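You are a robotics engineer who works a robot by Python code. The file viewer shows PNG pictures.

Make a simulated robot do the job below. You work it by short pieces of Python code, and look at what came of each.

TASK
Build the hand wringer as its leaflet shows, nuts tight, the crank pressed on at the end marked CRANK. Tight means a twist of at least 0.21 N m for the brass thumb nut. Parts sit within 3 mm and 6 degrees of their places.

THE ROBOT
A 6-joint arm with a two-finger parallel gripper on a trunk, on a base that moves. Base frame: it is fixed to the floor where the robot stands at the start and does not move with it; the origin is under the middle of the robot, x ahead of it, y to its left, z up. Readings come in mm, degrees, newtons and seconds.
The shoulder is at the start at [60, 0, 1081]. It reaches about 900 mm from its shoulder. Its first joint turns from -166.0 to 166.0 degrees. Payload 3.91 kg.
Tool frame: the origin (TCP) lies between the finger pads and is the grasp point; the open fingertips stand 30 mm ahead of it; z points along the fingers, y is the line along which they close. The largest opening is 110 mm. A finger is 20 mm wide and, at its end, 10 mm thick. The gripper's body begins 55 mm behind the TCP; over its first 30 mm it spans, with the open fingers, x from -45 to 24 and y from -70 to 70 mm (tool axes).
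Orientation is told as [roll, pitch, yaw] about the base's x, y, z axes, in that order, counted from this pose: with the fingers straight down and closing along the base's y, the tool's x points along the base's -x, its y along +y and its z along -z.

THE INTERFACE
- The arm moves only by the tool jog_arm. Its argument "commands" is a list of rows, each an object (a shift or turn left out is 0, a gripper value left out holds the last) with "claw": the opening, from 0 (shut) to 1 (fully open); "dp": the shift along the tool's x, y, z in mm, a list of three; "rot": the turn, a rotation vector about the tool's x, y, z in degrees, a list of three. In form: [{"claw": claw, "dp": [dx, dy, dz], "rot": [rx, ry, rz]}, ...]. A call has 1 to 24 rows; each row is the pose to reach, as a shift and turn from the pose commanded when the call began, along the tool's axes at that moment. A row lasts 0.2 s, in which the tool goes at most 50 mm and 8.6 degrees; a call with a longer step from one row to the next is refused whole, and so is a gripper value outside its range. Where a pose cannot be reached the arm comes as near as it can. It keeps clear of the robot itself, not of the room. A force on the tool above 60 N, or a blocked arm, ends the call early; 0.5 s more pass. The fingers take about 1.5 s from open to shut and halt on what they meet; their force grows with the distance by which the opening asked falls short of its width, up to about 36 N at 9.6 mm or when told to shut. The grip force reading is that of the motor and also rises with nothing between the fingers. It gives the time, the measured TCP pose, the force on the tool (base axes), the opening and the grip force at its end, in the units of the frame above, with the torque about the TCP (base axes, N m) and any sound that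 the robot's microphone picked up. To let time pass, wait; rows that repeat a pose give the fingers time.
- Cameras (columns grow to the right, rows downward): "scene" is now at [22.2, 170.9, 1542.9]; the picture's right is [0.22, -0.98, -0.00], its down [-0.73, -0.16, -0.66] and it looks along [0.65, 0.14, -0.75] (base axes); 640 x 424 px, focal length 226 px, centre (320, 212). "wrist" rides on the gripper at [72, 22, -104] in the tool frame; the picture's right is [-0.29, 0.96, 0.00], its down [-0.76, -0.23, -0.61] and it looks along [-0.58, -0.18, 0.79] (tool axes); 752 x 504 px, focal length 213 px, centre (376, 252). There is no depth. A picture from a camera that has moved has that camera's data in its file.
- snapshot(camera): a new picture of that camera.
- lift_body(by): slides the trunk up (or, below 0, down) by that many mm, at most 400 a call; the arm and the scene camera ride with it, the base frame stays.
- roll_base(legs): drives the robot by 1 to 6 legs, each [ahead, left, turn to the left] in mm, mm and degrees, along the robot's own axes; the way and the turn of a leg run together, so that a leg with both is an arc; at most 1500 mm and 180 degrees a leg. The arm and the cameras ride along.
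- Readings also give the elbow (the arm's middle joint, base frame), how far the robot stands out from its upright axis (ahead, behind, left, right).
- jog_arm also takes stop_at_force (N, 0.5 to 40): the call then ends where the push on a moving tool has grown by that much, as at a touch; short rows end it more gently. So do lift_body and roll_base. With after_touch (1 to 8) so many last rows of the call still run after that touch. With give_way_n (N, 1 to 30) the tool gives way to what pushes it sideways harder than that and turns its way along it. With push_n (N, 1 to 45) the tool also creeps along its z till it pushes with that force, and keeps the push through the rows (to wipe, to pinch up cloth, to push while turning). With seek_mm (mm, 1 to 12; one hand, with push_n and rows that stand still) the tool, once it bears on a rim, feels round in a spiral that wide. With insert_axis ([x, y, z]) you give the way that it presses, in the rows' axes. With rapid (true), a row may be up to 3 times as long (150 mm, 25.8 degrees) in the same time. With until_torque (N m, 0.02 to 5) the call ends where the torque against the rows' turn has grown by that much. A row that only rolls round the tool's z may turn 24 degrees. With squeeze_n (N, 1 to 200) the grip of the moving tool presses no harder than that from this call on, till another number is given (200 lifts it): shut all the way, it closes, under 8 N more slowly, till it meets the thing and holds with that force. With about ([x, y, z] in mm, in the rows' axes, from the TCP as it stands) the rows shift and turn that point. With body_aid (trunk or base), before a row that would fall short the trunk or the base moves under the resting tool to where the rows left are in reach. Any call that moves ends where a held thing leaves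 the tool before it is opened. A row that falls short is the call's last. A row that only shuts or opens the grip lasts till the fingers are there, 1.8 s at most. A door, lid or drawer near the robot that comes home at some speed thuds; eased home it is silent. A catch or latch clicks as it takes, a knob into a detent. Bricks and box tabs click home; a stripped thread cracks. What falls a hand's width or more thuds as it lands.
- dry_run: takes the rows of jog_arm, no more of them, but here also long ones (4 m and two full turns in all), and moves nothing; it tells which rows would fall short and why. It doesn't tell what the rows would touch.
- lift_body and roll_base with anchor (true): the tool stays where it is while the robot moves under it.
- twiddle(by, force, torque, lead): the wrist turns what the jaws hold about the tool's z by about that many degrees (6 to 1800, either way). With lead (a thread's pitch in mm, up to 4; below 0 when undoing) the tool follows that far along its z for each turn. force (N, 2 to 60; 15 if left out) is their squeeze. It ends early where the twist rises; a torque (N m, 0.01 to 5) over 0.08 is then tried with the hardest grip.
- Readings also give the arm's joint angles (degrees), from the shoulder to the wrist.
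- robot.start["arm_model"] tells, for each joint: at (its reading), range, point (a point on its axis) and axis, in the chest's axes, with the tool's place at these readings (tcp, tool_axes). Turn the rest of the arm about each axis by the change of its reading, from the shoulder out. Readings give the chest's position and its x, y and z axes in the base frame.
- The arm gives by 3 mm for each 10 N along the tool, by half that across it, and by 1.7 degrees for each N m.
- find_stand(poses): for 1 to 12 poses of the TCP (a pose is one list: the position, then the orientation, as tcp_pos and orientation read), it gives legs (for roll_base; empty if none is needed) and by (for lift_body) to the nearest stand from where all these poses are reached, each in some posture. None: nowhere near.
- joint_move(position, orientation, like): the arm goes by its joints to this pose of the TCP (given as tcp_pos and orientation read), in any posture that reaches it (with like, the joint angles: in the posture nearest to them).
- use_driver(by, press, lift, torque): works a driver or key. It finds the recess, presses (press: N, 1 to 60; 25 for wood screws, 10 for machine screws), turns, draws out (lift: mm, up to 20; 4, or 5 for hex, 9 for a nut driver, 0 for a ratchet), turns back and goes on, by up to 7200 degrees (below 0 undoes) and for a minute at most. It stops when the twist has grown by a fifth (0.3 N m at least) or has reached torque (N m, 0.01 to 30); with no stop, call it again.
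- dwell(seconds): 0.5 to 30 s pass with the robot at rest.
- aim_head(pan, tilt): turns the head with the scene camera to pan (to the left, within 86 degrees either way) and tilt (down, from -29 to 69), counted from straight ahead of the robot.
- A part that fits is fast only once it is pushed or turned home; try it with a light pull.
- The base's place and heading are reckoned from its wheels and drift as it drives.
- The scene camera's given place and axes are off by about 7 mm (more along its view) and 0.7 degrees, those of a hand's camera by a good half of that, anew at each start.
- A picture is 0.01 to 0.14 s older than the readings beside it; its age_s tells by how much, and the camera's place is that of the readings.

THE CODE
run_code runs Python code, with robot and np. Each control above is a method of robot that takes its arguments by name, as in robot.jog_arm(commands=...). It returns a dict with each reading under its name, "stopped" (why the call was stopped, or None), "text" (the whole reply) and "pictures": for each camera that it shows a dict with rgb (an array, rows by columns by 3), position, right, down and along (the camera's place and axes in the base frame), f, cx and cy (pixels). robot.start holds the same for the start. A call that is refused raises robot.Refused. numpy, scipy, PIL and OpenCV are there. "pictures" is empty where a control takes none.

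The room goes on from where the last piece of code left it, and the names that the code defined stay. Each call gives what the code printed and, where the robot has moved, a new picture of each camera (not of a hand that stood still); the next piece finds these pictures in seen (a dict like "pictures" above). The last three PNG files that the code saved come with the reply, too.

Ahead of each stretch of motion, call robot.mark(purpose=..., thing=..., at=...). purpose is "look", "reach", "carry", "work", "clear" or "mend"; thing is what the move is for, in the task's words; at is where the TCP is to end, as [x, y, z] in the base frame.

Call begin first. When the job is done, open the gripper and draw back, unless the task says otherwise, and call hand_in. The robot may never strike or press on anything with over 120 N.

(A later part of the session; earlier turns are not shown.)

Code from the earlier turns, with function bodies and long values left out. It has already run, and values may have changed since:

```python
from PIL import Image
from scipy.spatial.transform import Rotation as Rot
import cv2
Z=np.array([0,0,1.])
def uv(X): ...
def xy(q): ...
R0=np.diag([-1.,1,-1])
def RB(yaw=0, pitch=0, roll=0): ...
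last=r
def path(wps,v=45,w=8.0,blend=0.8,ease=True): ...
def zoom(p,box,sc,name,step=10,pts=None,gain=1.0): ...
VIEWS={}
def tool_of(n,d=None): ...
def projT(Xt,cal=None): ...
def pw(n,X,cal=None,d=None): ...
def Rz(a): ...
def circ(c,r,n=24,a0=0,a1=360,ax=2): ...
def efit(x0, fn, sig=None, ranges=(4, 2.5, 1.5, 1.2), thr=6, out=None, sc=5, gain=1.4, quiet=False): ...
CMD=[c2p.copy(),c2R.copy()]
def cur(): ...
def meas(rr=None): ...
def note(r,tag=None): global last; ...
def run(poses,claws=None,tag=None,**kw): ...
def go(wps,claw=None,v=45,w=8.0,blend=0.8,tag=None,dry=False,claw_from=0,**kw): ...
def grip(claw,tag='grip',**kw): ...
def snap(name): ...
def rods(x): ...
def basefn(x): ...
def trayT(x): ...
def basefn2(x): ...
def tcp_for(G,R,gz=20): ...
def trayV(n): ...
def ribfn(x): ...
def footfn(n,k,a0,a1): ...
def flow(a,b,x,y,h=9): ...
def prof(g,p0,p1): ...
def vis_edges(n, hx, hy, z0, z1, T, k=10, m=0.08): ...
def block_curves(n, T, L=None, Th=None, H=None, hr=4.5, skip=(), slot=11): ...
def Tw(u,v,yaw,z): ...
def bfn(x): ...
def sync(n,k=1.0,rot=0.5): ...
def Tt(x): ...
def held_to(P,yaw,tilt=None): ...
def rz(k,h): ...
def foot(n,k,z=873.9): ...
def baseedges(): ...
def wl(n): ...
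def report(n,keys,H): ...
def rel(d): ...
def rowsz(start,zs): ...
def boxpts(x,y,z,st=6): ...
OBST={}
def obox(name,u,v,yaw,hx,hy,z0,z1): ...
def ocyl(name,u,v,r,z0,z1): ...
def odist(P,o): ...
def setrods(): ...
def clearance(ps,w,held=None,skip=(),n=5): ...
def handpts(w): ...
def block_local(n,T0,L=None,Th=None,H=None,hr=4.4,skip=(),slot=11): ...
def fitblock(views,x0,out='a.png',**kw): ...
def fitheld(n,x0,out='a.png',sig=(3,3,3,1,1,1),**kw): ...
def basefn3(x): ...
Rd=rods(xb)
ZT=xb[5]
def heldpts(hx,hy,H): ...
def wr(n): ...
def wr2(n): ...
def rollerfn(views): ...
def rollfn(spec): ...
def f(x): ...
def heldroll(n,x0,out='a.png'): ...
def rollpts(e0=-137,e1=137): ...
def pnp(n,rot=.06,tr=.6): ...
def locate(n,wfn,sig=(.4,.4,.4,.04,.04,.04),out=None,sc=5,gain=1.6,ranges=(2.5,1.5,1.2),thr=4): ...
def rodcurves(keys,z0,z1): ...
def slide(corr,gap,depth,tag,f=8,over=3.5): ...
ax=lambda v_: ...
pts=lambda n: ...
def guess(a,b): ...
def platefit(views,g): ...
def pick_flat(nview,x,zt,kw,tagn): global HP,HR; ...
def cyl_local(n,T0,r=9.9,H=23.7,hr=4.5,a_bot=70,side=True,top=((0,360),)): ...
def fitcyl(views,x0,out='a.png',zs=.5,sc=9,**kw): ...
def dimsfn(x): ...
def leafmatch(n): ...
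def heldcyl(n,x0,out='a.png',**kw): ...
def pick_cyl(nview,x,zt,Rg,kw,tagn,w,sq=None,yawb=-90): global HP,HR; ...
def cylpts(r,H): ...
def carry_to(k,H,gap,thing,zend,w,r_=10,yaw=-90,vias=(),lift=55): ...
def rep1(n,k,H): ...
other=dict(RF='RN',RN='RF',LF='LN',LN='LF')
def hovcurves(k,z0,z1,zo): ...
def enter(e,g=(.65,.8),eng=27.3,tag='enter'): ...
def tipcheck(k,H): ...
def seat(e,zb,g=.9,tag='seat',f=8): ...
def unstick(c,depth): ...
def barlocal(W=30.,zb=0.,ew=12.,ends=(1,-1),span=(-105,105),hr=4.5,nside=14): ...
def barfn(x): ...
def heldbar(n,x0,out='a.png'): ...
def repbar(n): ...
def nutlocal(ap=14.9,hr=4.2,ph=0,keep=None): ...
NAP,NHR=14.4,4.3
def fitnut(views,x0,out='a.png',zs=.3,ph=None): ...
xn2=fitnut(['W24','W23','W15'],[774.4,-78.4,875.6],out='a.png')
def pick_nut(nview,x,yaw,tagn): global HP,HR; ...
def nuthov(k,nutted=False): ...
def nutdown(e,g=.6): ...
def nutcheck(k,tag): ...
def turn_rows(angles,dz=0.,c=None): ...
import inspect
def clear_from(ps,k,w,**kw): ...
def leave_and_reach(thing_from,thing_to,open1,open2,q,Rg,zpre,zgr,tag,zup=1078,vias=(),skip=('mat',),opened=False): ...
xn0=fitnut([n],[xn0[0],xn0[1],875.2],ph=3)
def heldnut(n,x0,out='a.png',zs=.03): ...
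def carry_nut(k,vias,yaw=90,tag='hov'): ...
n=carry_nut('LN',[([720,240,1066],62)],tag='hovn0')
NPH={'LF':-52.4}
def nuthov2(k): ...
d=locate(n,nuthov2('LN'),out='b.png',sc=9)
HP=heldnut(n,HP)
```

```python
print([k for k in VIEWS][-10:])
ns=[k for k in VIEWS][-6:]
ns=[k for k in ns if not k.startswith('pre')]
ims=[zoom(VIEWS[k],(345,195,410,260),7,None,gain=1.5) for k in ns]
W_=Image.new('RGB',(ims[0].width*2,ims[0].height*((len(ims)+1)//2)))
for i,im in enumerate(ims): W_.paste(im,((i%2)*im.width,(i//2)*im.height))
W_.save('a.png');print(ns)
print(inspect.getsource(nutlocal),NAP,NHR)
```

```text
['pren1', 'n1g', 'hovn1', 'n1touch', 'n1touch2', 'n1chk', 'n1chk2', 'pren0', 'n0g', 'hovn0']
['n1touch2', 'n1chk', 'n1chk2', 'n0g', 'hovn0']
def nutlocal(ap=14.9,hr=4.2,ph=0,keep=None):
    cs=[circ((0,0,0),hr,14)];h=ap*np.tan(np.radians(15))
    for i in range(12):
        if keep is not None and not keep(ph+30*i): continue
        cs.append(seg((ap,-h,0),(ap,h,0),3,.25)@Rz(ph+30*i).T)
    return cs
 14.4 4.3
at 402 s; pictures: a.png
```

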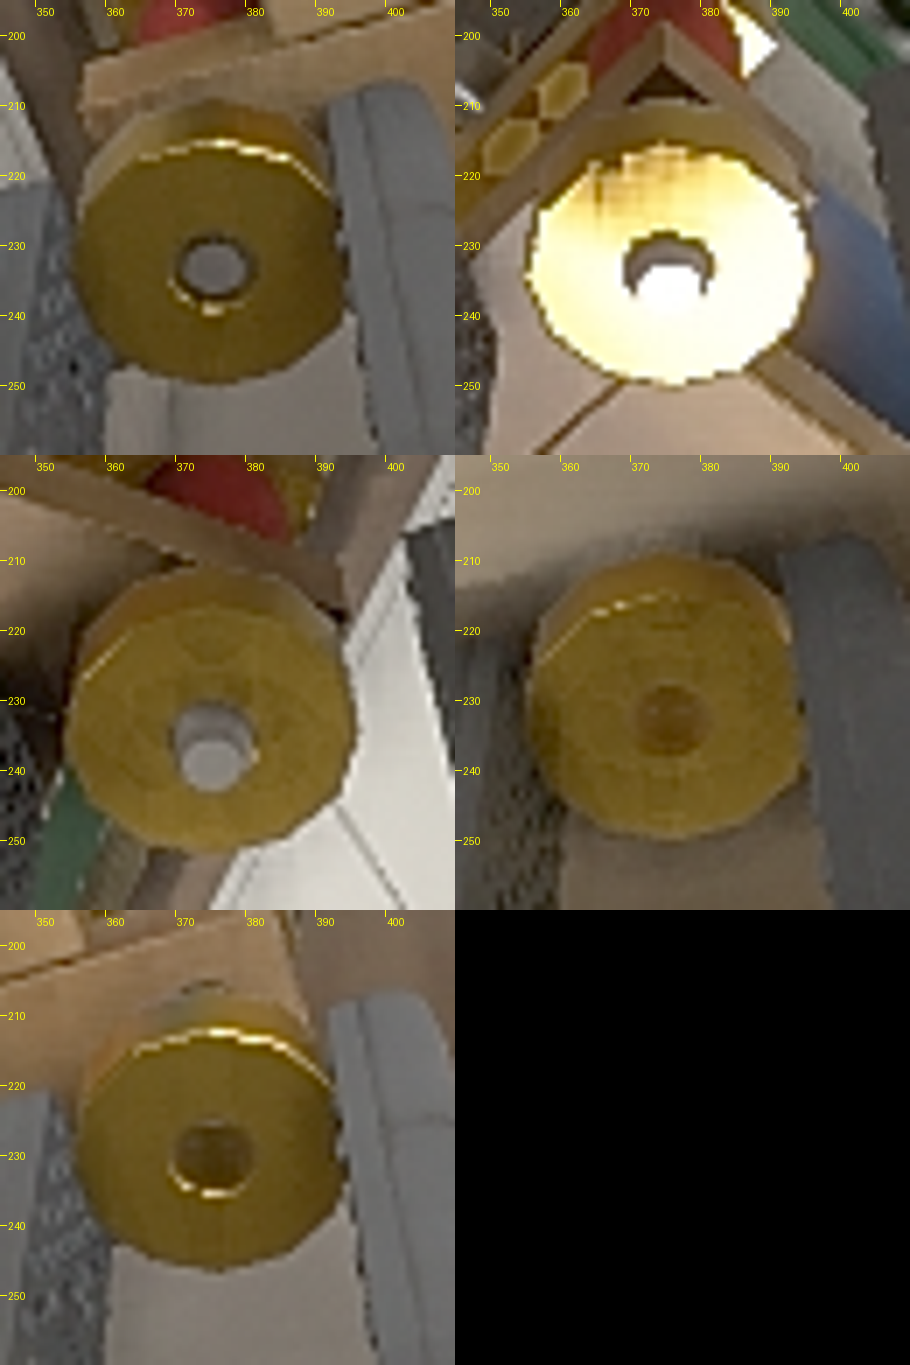

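```python
ns=['n1g','hovn1','n0g','hovn0']
ims=[zoom(VIEWS[k],(345,195,410,260),8,None,gain=1.5) for k in ns]
W_=Image.new('RGB',(ims[0].width*2,ims[0].height*2))
for i,im in enumerate(ims): W_.paste(im,((i%2)*im.width,(i//2)*im.height))
W_.save('a.png')
def reg(ref,new,P0,free,x0=None):
    # texture on nut top face in ref view (pose P0, tool frame) -> pose in new view
    g=np.mgrid[-17:17.01:.5,-17:17.01:.5].reshape(2,-1).T;r=np.linalg.norm(g,axis=1)
    g=g[(r<15.6)&((np.abs(g[:,1])<11)|(r<13.5))];G=np.c_[g,0*g[:,0]]
    def samp(n,q):
        im=cv2.GaussianBlur(VIEWS[n]['rgb'].astype(np.float32),(0,0),.7);q=(q-.5).astype(np.float32)
        s=cv2.remap(im,q[:,None,0],q[:,None,1],cv2.INTER_CUBIC)[:,0];return s
    a=samp(ref,projT(G+P0));feat=lambda s:np.c_[(s[:,2]/(s.sum(1)+1))*600,np.log(s.sum(1)+10)*40]
    a=feat(a);a-=np.median(a,0)
    def f(x):
        xx=np.zeros(5);xx[free]=x
        b=feat(samp(new,projT(G@Rot.from_rotvec([0,xx[3],xx[4]],degrees=True).as_matrix().T+P0+xx[:3])));b-=np.median(b,0)
        return (a-b).ravel()
    from scipy.optimize import minimize
    c=lambda x:np.log1p((f(x)/8)**2).mean()
    o=minimize(c,x0,method='Powell',options=dict(xtol=1e-2,ftol=1e-5));return o.x,o.fun
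P0=np.array([-.37,.32,19.49])
for ref in('hovn1','n1touch2'):
  for dz in(-2,0,2,4,6):
    x,c=reg(ref,'hovn0',P0,[0,1,2],[2.2-dz*.58,0,dz]);print(ref,dz,x,round(c,4))
```

```text
hovn1 -2 [0.24 0.11 4.26] 0.3442
hovn1 0 [0.54 0.21 3.73] 0.3472
hovn1 2 [0.18 0.1  4.31] 0.3424
hovn1 4 [-0.    0.09  4.55] 0.3436
hovn1 6 [-0.89 -0.04  6.03] 0.3693
n1touch2 -2 [0.02 0.05 4.44] 0.5031
n1touch2 0 [0.01 0.04 4.47] 0.5027
n1touch2 2 [-0.03  0.    4.54] 0.5028
n1touch2 4 [0.24 0.09 4.1 ] 0.5056
n1touch2 6 [-0.05 -0.    4.6 ] 0.5031
at 402 s; pictures: a.png
```

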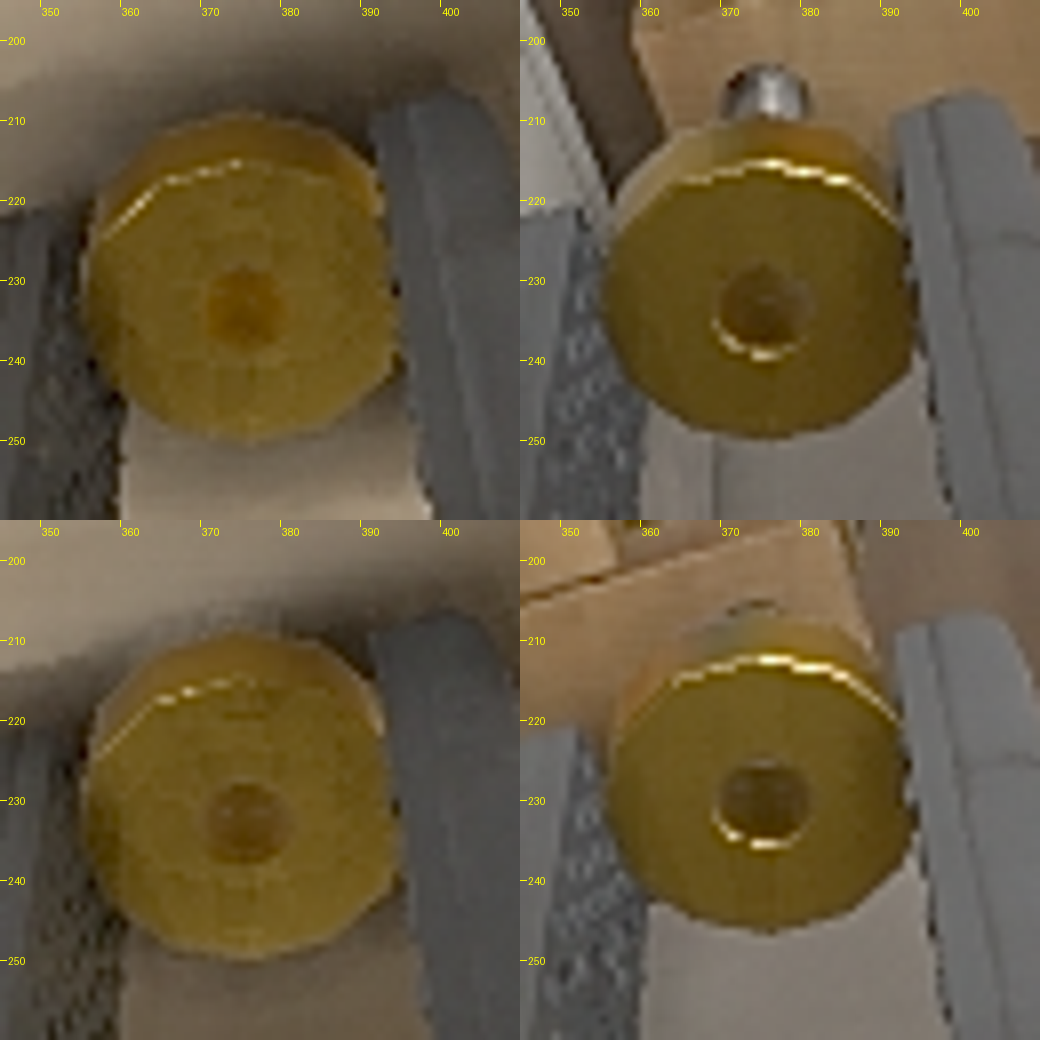

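```python
for ref in('hovn1','n1touch2'):
    print(reg(ref,'hovn0',P0,[0,1,2,3],[0.1,0,4.3,0.]))
HP=np.array([-.3,.36,23.9])
n='hovn0';e=rep1(n,'LN',13.5)
ims=[]
for m,k,hp in(('hovn1','LF',P0),('hovn0','LN',HP)):
    pts=np.vstack([pw(m,circ(rz(k,1012.4),4.3,24))]+[projT(circ(hp+[0,0,z],14.4,36)) for z in(0,8.5)])
    ims.append(zoom(VIEWS[m],(350,195,400,255),11,None,gain=1.5,pts=pts))
W_=Image.new('RGB',(ims[0].width*2,ims[0].height));W_.paste(ims[0],(0,0));W_.paste(ims[1],(ims[0].width,0));W_.save('a.png')
```

```text
(array([0.18, 0.1 , 4.3 , 0.02]), np.float32(0.34241962))
(array([ 0.09,  0.03,  4.37, -0.  ]), np.float32(0.5030519))
hole - tip [-0.03 -0.77  0.64] tilt [0.08 0.17]
at 402 s; pictures: a.png
```

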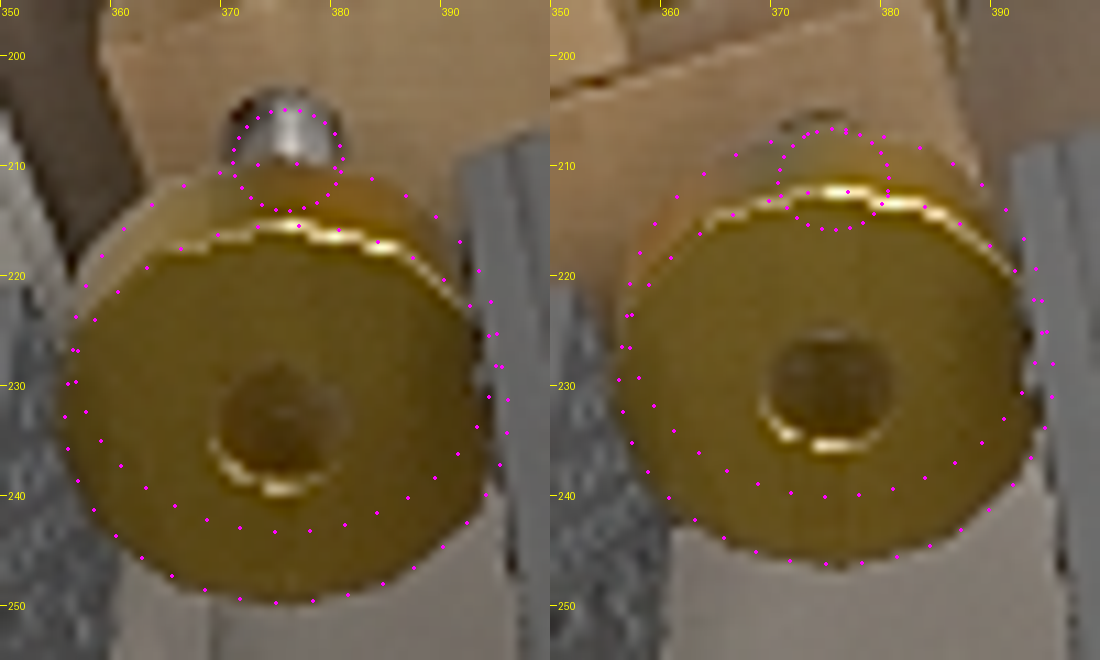

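```python
def nutdown(e,g=.7,depth=16.5):
    st=uv(CMD[0])+[-e[0]*g,-e[1]*g,0];gap=e[2];z0=uv(meas()[0])[2]
    zs=([-gap*.3,-gap*.7] if gap>2 else [0])+list(-gap-np.r_[0,1,2.5,4.5,6.5,8.5,10.5,12,13,14,14.8,15.6,depth])
    r=run(rowsz(st,zs),tag='nut down',stop_at_force=4);w=z0-uv(meas()[0])[2];print('went',round(w,1),'gap',round(gap,1));return w-gap
nutdown(e);n=snap('n0touch');zoom(VIEWS[n],(290,190,420,270),7,'a.png',gain=1.5)
```

```text
nut down t=404.9 uvz=[ 785.02  311.17 1054.71] rpy=[ 0.02  0.08 89.89] err=[ 0.7  -0.16  1.67] F=[-1.65 -0.64  0.3 ] T=[-0.01 -0.03 -0.01] open=28.3 gf=36.4 stop=stopped in row 14: the force on the tool changed by as much as was asked; the commanded pose now lies on the row's line, as far along as the tool got
    ["stopped in row 14: the force on the tool changed by as much as was asked; the commanded pose now lies on the row's line, as far along as the tool got"]
went 14.7 gap 0.6
at 405 s; pictures: scene, wrist, a.png
```

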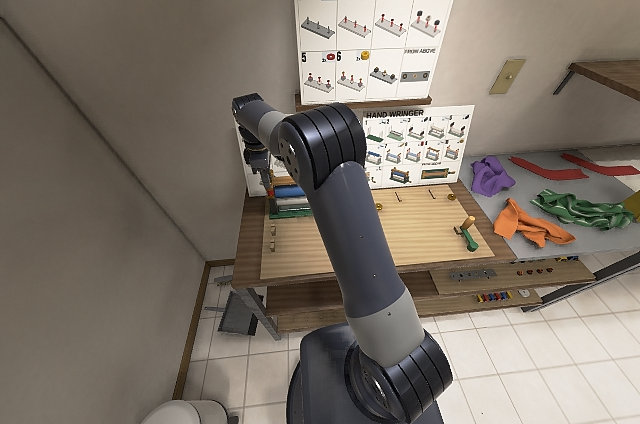

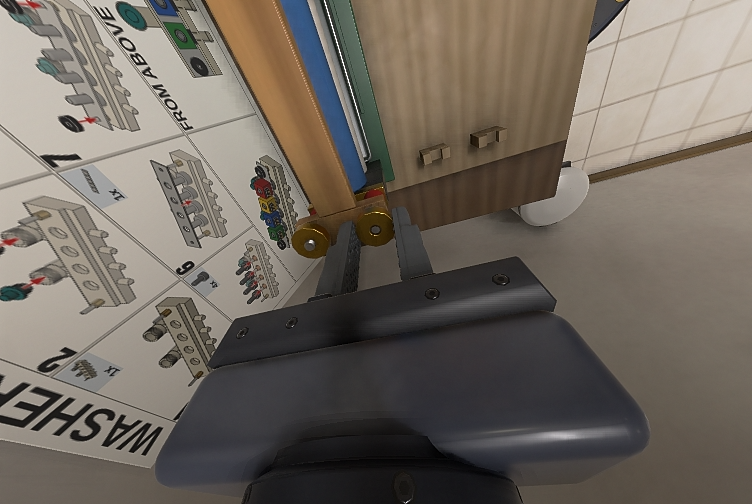

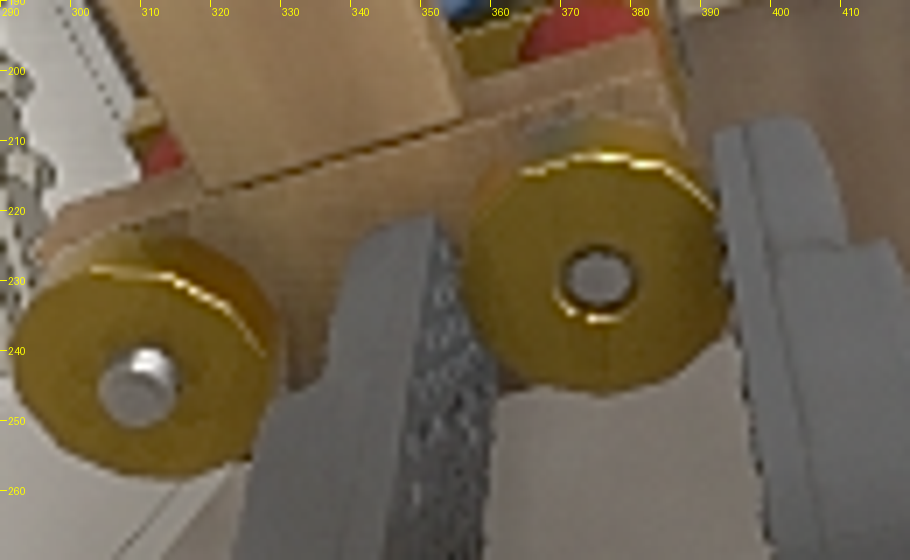

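```python
def ease(total,step=23.5,ramp=(.35,.75)):
    a=abs(total);nr=len(ramp);n=int(np.ceil(max(a/step-2*sum(ramp),0)))
    w=np.r_[ramp,np.ones(n),ramp[::-1]];return np.sign(total)*np.cumsum(w/w.sum()*a)
def rawrun(rows,tag,**kw):
    r=robot.jog_arm(commands=rows,**kw);p,R=cur();l=rows[-1]
    CMD[:]=[p+R@np.array(l.get('dp',[0,0,0.])),R@Rot.from_rotvec(l.get('rot',[0,0,0.]),degrees=True).as_matrix()];note(r,tag)
    if r['stopped']: CMD[:]=list(meas(r))
    print('    j7',r['joint angles'][-1],r["joints allow a turn about the tool's z of"]);return r
def wrap(a): return float((a+180)%360-180)
def stroke(deg,dz,close=True,thr=.12,step=23.5,**kw):
    rows=([{'claw':0.}] if close else [])+[{'rot':[0,0,wrap(a)],'dp':[0,0,float(dz*a/deg)]} for a in ease(deg,step)]
    j=last['joint angles'][-1];r=rawrun(rows,'stroke',until_torque=thr,**kw);return r['joint angles'][-1]-j
def back(deg,dp=(0,0,0),op=37):
    rows=[{'claw':op/110}]+[{'rot':[0,0,wrap(a)],'dp':[float(x*abs(a)/deg) for x in dp]} for a in ease(-deg)]
    return rawrun(rows,'back')
print(last['joint angles'],last["joints allow a turn about the tool's z of"])
robot.mark(purpose='work',thing='brass thumb nut (left near rod)',at=list(xy(rz('LN',1046))))
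TURN=stroke(210,1.0,close=False,thr=.15);print(TURN)
```

```text
[-25.4, 47.9, 0.0, 51.7, 0.0, 80.4, -64.3] [230.0, -100.0]
stroke t=407.4 uvz=[ 784.78  311.77 1054.69] rpy=[   0.01    0.13 -119.82] err=[-0.24  0.6   0.97] F=[ 0.86 -1.09 -0.3 ] T=[ 0.01 -0.01  0.05] open=28.3 gf=35.9 stop=None
    j7 145.4 [20.0, -310.0]
209.7
at 407 s; pictures: scene, wrist
```

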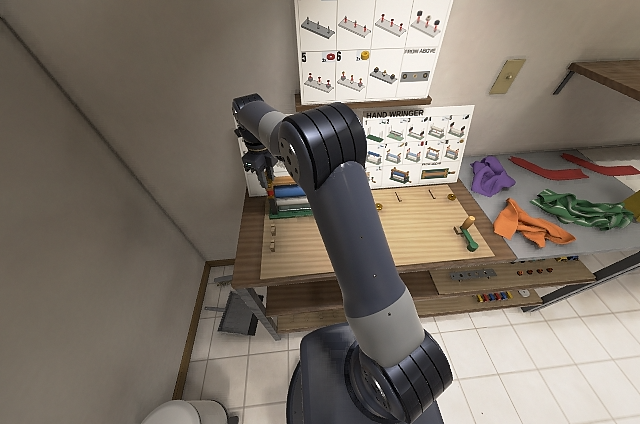

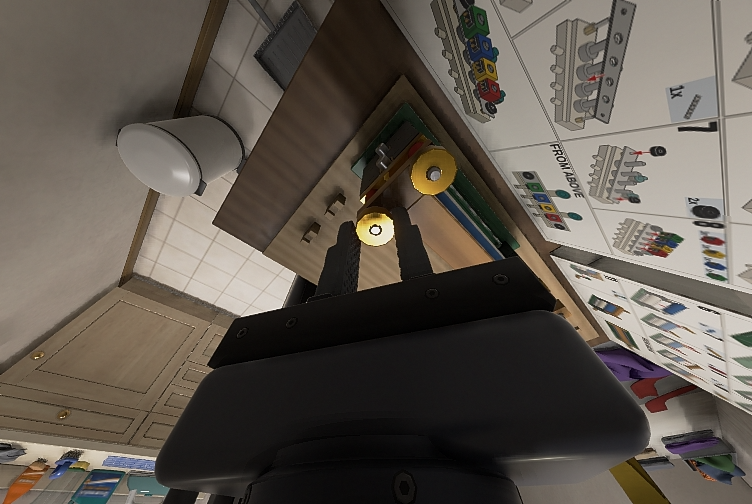

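```python
back(300,dp=(0,0,4.0));n=snap('n0s1')
TURN+=stroke(300,1.05,squeeze_n=14);print(TURN)
back(300);n2=snap('n0s2')
ims=[zoom(VIEWS[k],(345,195,410,260),8,None,gain=1.5) for k in (n,n2)]
W_=Image.new('RGB',(ims[0].width*2,ims[0].height));W_.paste(ims[0],(0,0));W_.paste(ims[1],(ims[0].width,0));W_.save('a.png')
```

```text
back t=411.2 uvz=[ 783.88  311.01 1050.7 ] rpy=[   0.17    0.22 -179.79] err=[-1.14 -0.15  0.99] F=[0.27 0.97 0.3 ] T=[-0.    0.02  0.  ] open=37.2 gf=0.1 stop=None
    j7 -154.5 [320.0, -10.0]
stroke t=415.4 uvz=[ 784.57  311.32 1049.08] rpy=[  -0.05   -0.08 -119.91] err=[-0.45  0.17  0.41] F=[ 0.12 -0.8   0.4 ] T=[ 0.   -0.02  0.01] open=28.6 gf=12.9 stop=None
    j7 145.5 [20.0, -310.0]
509.7
back t=419.3 uvz=[ 784.7   311.44 1048.33] rpy=[  -0.23   -0.07 -179.63] err=[-0.32  0.29 -0.34] F=[ 1.13  0.41 -0.2 ] T=[-0.02  0.02  0.01] open=36.4 gf=0.0 stop=None
    j7 -154.9 [320.0, -10.0]
at 419 s; pictures: scene, wrist, a.png
```

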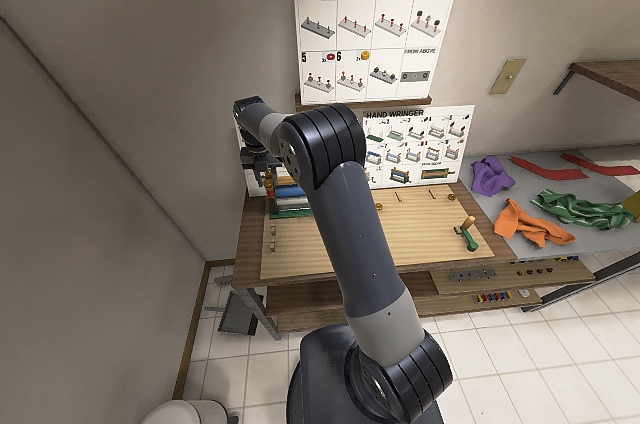

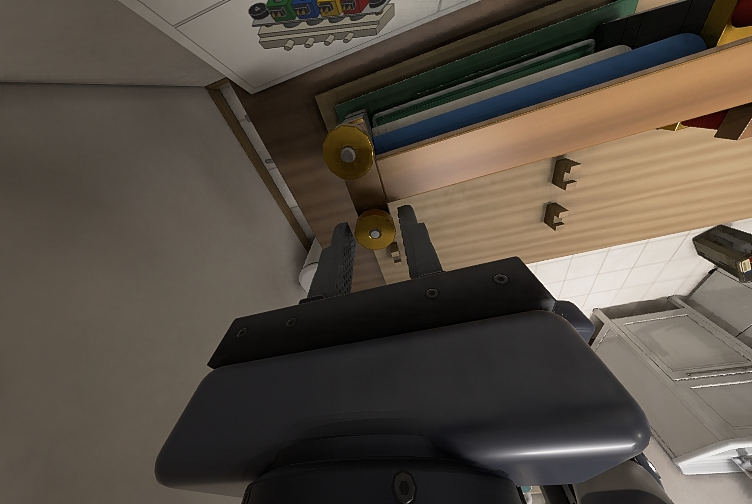

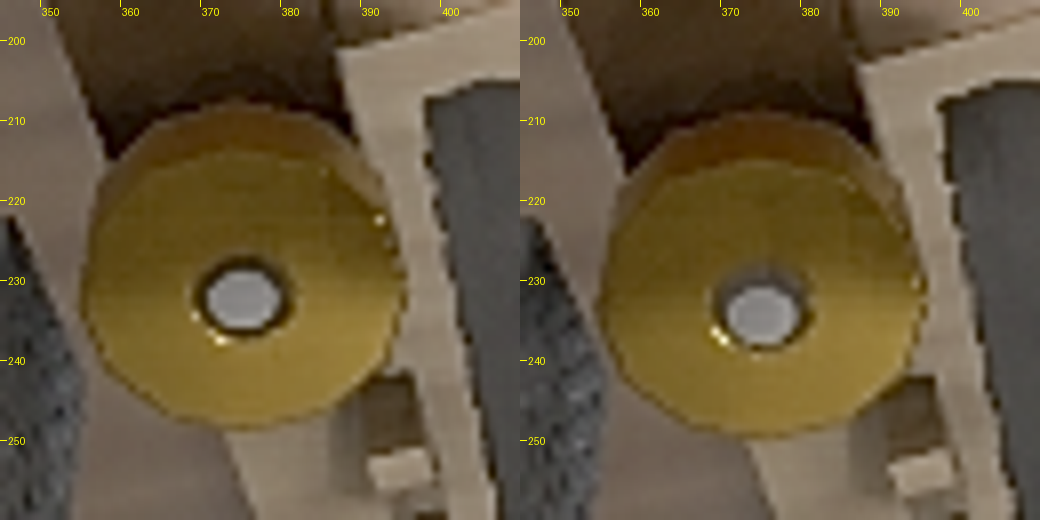

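```python
def protr(n,k,h0,out=None):
    p,R=tool_of(n);t=(rz(k,ZT)-p)@R
    fn=lambda x:[(n+'@T',[circ([x[0],x[1],t[2]],2.9,10,150,400)]+[circ([x[0],x[1],t[2]+x[2]],14.45,14,120,240),circ([x[0],x[1],t[2]+x[2]+8.5],14.45,12,-45,45)])]
    x=efit([t[0],t[1],h0],fn,sig=[2,2,2],out=out,sc=9,ranges=(2,1.3,1.2),quiet=True);print(n,'tip in tool',x[:2],round(t[2],1),'protr',round(x[2],2));return x
for i in range(2):
    TURN+=stroke(300,1.05,squeeze_n=14);print(TURN)
    back(300);snap('n0s%d'%(3+i))
for m,h in(('n0s1',.5),('n0s2',1.5),('n0s3',2.5),('n0s4',3.5)): protr(m,'LN',h,'a.png')
protr('n1chk2','LF',4.8,'b.png')
```

```text
stroke t=423.3 uvz=[ 784.57  311.81 1047.32] rpy=[  -0.06    0.03 -120.11] err=[-0.45  0.65 -0.3 ] F=[ 0.48  3.68 -0.3 ] T=[0.05 0.   0.03] open=28.8 gf=13.3 stop=None
    j7 145.7 [20.0, -310.0]
810.3
back t=427.2 uvz=[ 784.31  310.89 1048.98] rpy=[   0.     -0.14 -179.77] err=[-0.71 -0.27  1.36] F=[-0.02 -0.32  0.  ] T=[-0.01  0.01 -0.01] open=36.7 gf=0.1 stop=None
    j7 -154.7 [320.0, -10.0]
stroke t=431.2 uvz=[ 784.29  311.55 1046.8 ] rpy=[   0.25   -0.05 -119.84] err=[-0.73  0.4   0.23] F=[ 1.28 -0.29 -0.3 ] T=[ 0.04 -0.04  0.03] open=28.8 gf=12.2 stop=None
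    j7 145.5 [20.0, -310.0]
1110.5
back t=435.0 uvz=[ 784.56  310.64 1047.38] rpy=[  -0.11   -0.16 -179.63] err=[-0.46 -0.51  0.82] F=[-0.07 -0.19 -0.4 ] T=[ 0.03 -0.    0.  ] open=36.4 gf=0.0 stop=None
    j7 -154.9 [320.0, -10.0]
n0s1 tip in tool [ 0.41 -0.03] 20.0 protr 1.0
n0s2 tip in tool [ 0.31 -0.1 ] 17.6 protr 1.87
n0s3 tip in tool [ 0.24 -0.29] 17.8 protr 3.1
n0s4 tip in tool [ 0.27 -0.83] 16.4 protr 4.01
n1chk2 tip in tool [ 0.1  -0.14] 11.8 protr 4.96
at 435 s; pictures: scene, wrist, a.png, b.png
```

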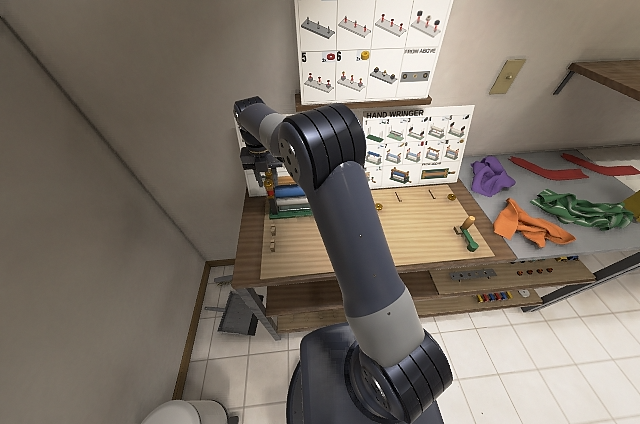

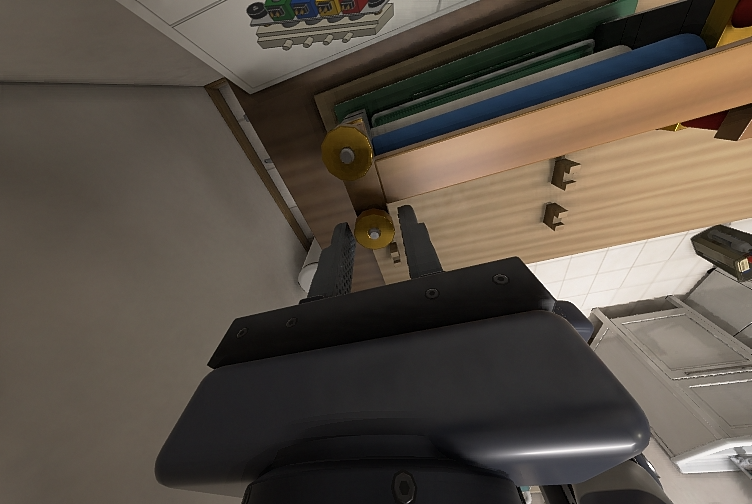

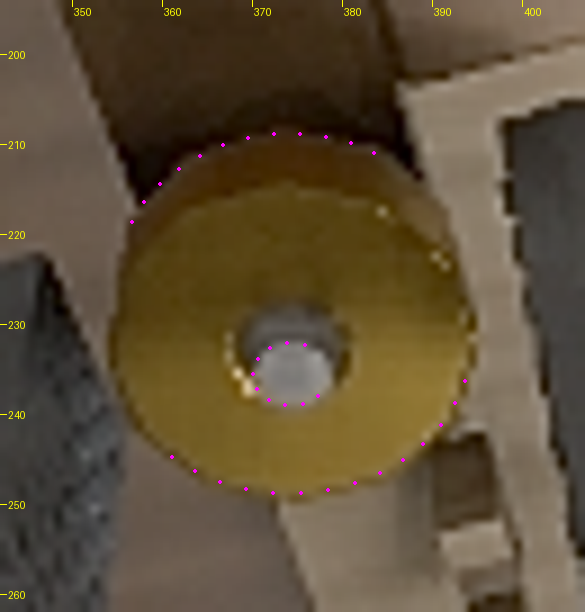

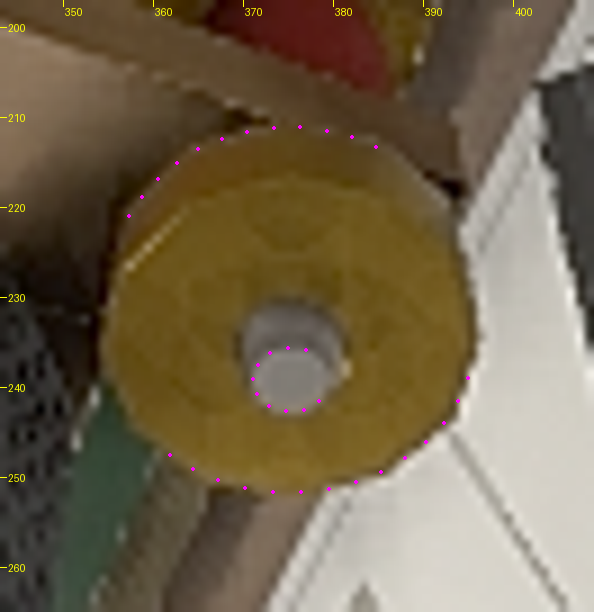

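```python
def stroke2(steps,thr=.1,close=True,lead=1.25,**kw):
    an=np.cumsum(steps)
    rows=([{'claw':0.}] if close else [])+[{'rot':[0,0,wrap(a)],'dp':[0,0,float(lead*a/360)]} for a in an]
    j=last['joint angles'][-1];r=rawrun(rows,'stroke',until_torque=thr,**kw);return r['joint angles'][-1]-j
st=[8,18,23,23,23,23,20,16,13]+[11]*12+[10,6];print(sum(st),len(st))
TURN+=stroke2(st,squeeze_n=14);print(TURN)
```

```text
315 23
stroke t=440.8 uvz=[ 784.38  311.06 1046.56] rpy=[  -0.19   -0.05 -135.08] err=[-0.63 -0.09  1.09] F=[ 0.   -0.54  2.4 ] T=[-0.04 -0.01  0.03] open=28.7 gf=12.9 stop=None
    j7 160.5 [10.0, -330.0]
1425.9
at 441 s; pictures: scene, wrist
```

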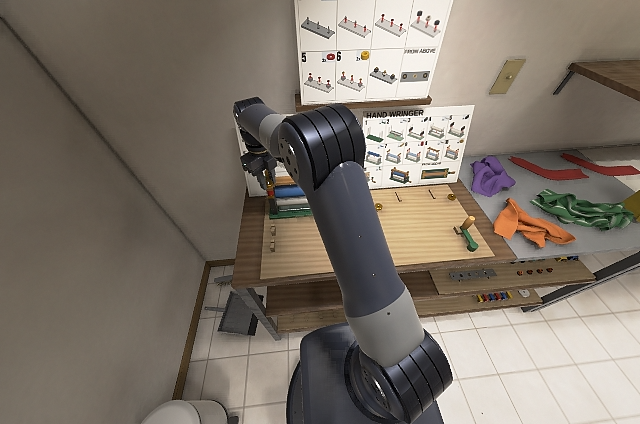

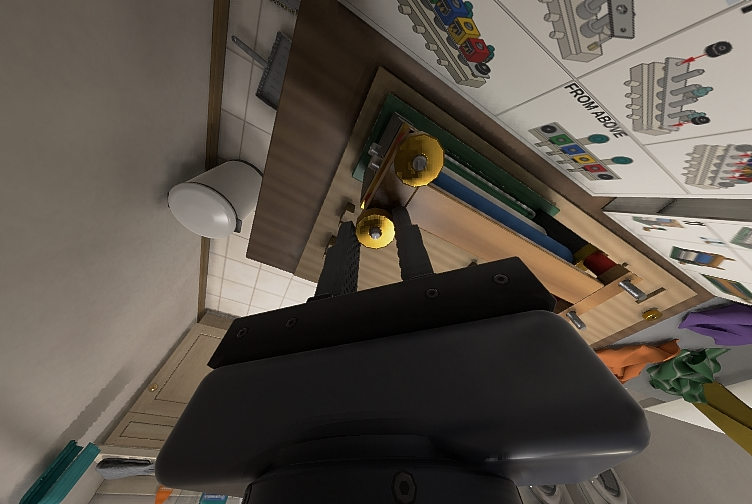

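```python
n=snap('n0s5');protr(n,'LN',5,'b.png')
back(210);n=snap('n0s6');protr(n,'LN',5,'a.png')
```

```text
n0s5 tip in tool [0.29 0.06] 15.5 protr 5.7
back t=443.8 uvz=[ 784.23  311.33 1045.74] rpy=[-0.24  0.07 75.16] err=[-0.79  0.18  0.26] F=[-0.23  0.52 -0.1 ] T=[-0.    0.04 -0.01] open=36.5 gf=0.0 stop=None
    j7 -49.4 [220.0, -120.0]
n0s6 tip in tool [-0.22 -0.79] 14.8 protr 4.13
at 444 s; pictures: scene, wrist, b.png, a.png
```

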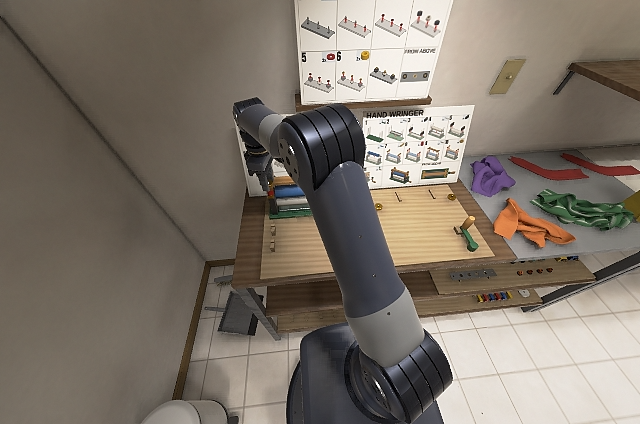

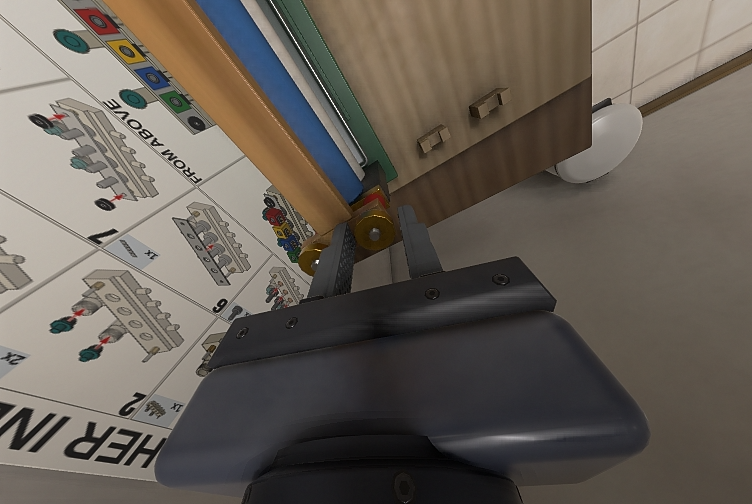

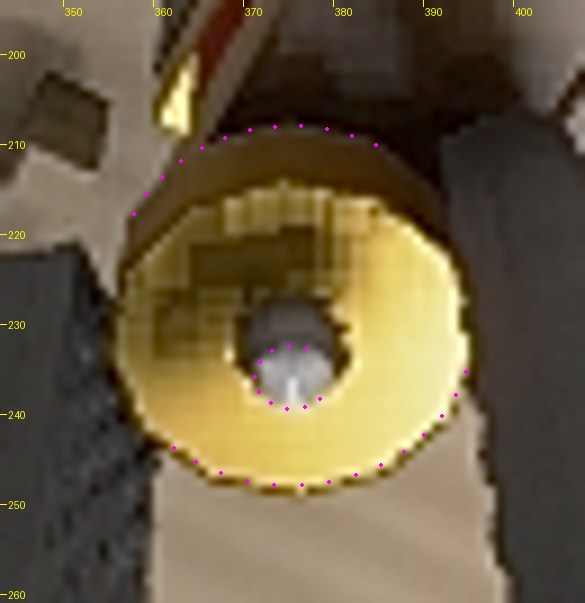

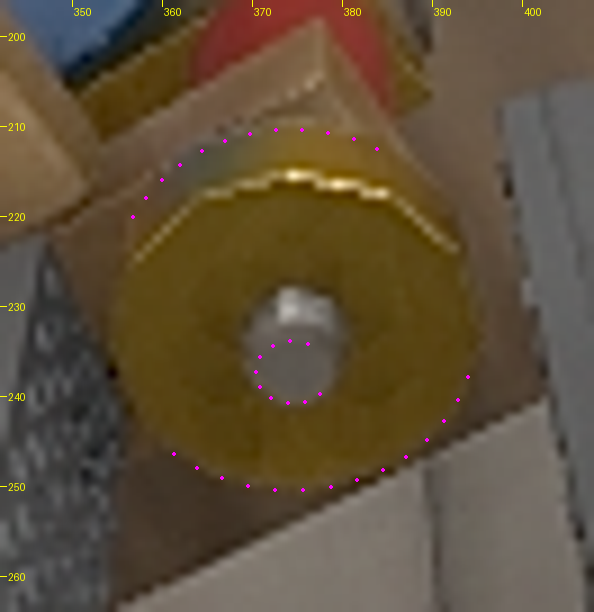

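```python
st=[3]+[6]*21+[4]
TURN+=stroke2(st,squeeze_n=14);print(TURN);print(last['text'])
```

```text
stroke t=446.3 uvz=[ 784.23  310.7  1044.61] rpy=[-0.04  0.11 56.7 ] err=[-0.78 -0.45 -0.4 ] F=[ 0.06 -0.67 -0.1 ] T=[ 0.    0.01 -0.08] open=28.6 gf=13.3 stop=stopped in row 5: the torque grew by the amount asked; the commanded pose is now the measured one
    ['stopped in row 5: the torque grew by the amount asked; the commanded pose is now the measured one']
    j7 -31.1 [200.0, -140.0]
1444.2
time_s: 446.3
tcp_pos: [615.4, 576.1, 1044.5]
orientation: [0.0, 0.1, 78.2]
force: [0.3, -0.6, -0.1]
wrist_torque: [0.0, 0.01, -0.08]
opening: 28.6
grasp_force: 13.3
joint angles: [-25.4, 48.3, 0.0, 52.8, -0.1, 78.9, -31.1]
elbow: [392.8, 337.5, 1341.6]
joints allow a turn about the tool's z of: [200.0, -140.0]
trunk travel left (down, up): [-521.0, 69.0]
robot x, y, heading: [164.9, 133.2, 21.7]
stands out: [641.0, 296.0, 300.0, 296.0]
chest position: [168.6, 133.7, 1079.9]
chest axes: [[0.9293, 0.3693, -0.001], [-0.3693, 0.9293, -0.001], [0.0006, 0.0013, 1.0]]
head pan, tilt: [-6.0, 50.0]
stopped in row 5: the torque grew by the amount asked; the commanded pose is now the measured one
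at 446 s; pictures: scene, wrist
```

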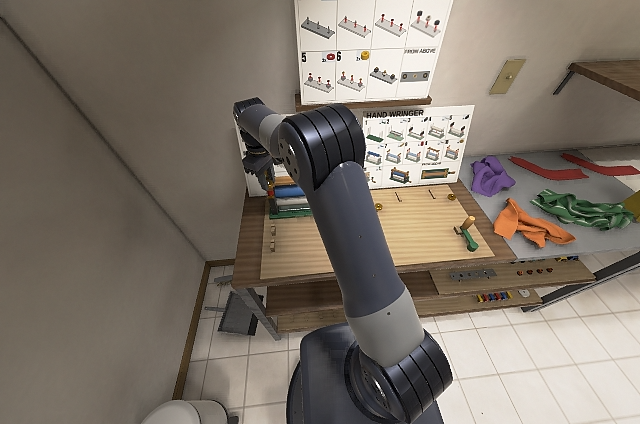

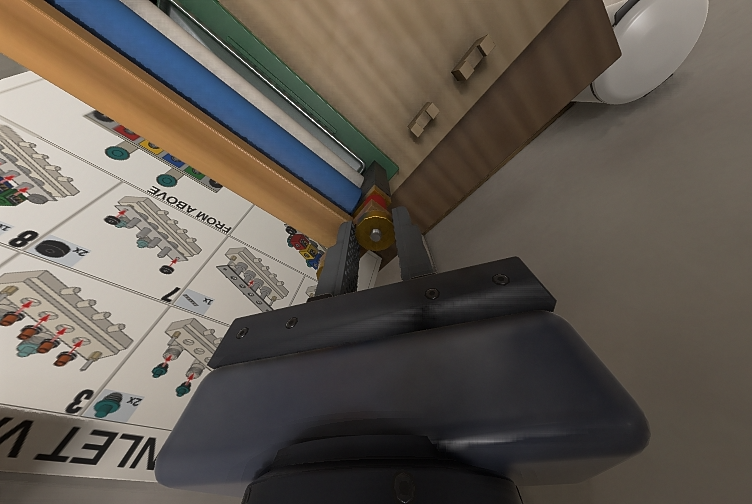

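```python
def tighten(T=.28,step=.8):
    base=uv(last['wrist_torque'])[2];thr=float(T-min(base,0))
    d=stroke2([step]*23,thr=thr,squeeze_n=200);print('turned',d,'asked growth',thr);return d
TURN+=tighten()
```

```text
stroke t=451.7 uvz=[ 784.21  310.88 1044.7 ] rpy=[-0.07  0.38 39.15] err=[-0.03  0.18  0.15] F=[-2.36  0.28  0.1 ] T=[-0.01  0.02  0.25] open=28.5 gf=34.8 stop=None
    j7 -13.5 [180.0, -160.0]
turned 17.6 asked growth 0.36000000000000004
at 452 s; pictures: scene, wrist
```

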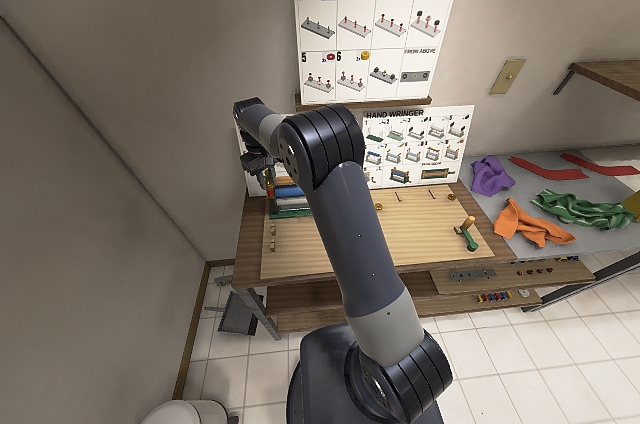

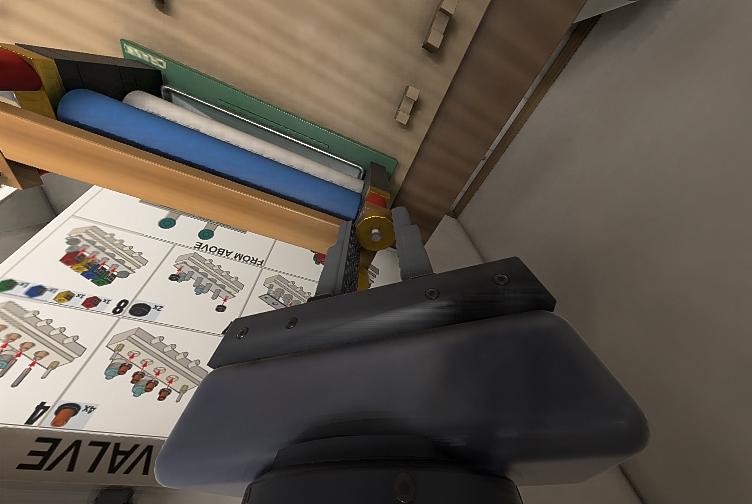

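```python
r=rawrun([{'rot':[0,0,a]} for a in (1.5,3.5,5.5,7,8,8,8,8)],'more',until_torque=.2);print(r['text'])
```

```text
more t=453.7 uvz=[ 784.08  311.13 1044.73] rpy=[-0.16 -0.01 30.56] err=[-0.15  0.43  0.18] F=[0.09 0.5  0.  ] T=[-0.03  0.01  0.3 ] open=28.2 gf=35.6 stop=None
    ['mean force: [0.32, -0.5, 0.0]']
    j7 -4.9 [170.0, -160.0]
time_s: 453.7
tcp_pos: [615.2, 576.4, 1044.4]
orientation: [-0.1, 0.0, 52.0]
force: [-0.1, 0.5, 0.0]
mean force: [0.32, -0.5, 0.0]
wrist_torque: [-0.03, 0.0, 0.3]
opening: 28.2
grasp_force: 35.6
joint angles: [-25.5, 48.2, 0.0, 52.9, -0.2, 78.8, -4.9]
elbow: [392.4, 336.5, 1343.7]
joints allow a turn about the tool's z of: [170.0, -160.0]
trunk travel left (down, up): [-521.0, 69.0]
robot x, y, heading: [164.9, 133.2, 21.7]
stands out: [632.0, 296.0, 309.0, 296.0]
chest position: [168.7, 133.7, 1079.9]
chest axes: [[0.9293, 0.3694, -0.001], [-0.3694, 0.9293, -0.001], [0.0006, 0.0013, 1.0]]
head pan, tilt: [-6.0, 50.0]
at 454 s; pictures: scene, wrist
```

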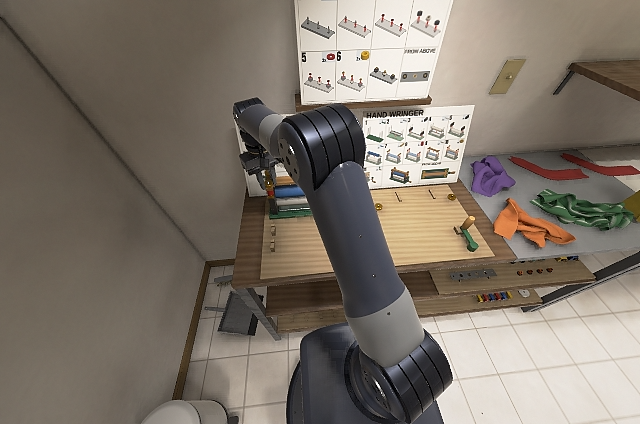

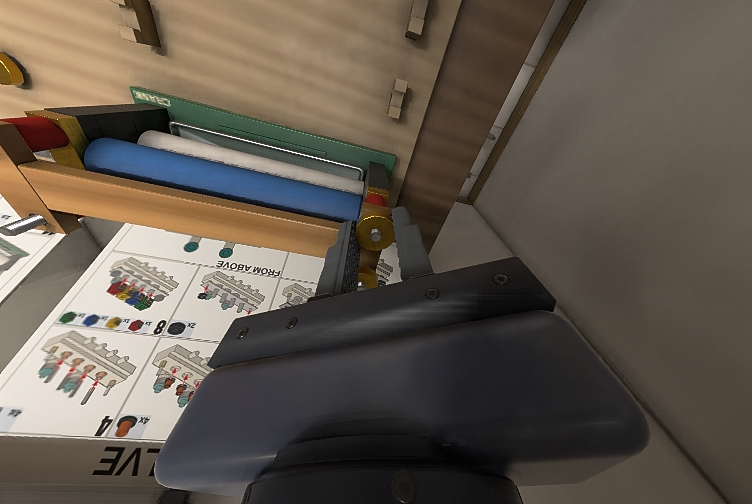

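```python
ocyl('nutLN',*Rd['LN'][:2],14.6,1012,1026);NPH['LN']=30.6
n=leave_and_reach('brass thumb nut (left near rod)','brass thumb nut',40,48,xn2,RB(5),928,894.8,'pren2',zup=1085,vias=[([776,10,1082],RB(10))])
for ph in(-8,0,8): x=fitnut([n],[xn2[0],xn2[1],875.3],ph=ph,zs=.05)
```

```text
clear [('nutLN', (5.1, 0.0)), ('rodLN', (10.7, 0.02)), ('bar', (11.2, 0.0)), ('barL', (11.2, 0.0))]
clear [('rodRN', (18.7, 0.32)), ('nut2', (24.2, 0.97)), ('barR', (28.3, 0.42))]
14 every row is in reach
open t=454.7 uvz=[ 783.96  311.34 1045.09] rpy=[-0.16  0.09 30.56] err=[-0.27  0.64  0.54] F=[-1.17  0.57  0.  ] T=[-0.    0.02  0.  ] open=40.3 gf=0.1 stop=None
    ['mean force: [0.37, -0.57, 0.06]']
pren2 t=458.5 uvz=[775.31 -79.04 929.22] rpy=[0.25 0.09 4.89] err=[ 0.82 -0.52  1.22] F=[-0.71  0.39  0.6 ] T=[-0.06 -0.03  0.02] open=48.4 gf=0.1 stop=None
pren2 1
fit [773.7  -78.72 875.31 -18.36] n 50 / 50 med 0.15 sd [0.07 0.07 0.05 1.98]
fit [773.7  -78.75 875.31   9.56] n 50 / 50 med 0.13 sd [0.07 0.06 0.05 2.09]
fit [773.7  -78.75 875.31   9.57] n 50 / 50 med 0.07 sd [0.07 0.06 0.05 1.92]
at 459 s; pictures: scene, wrist, a.png
```

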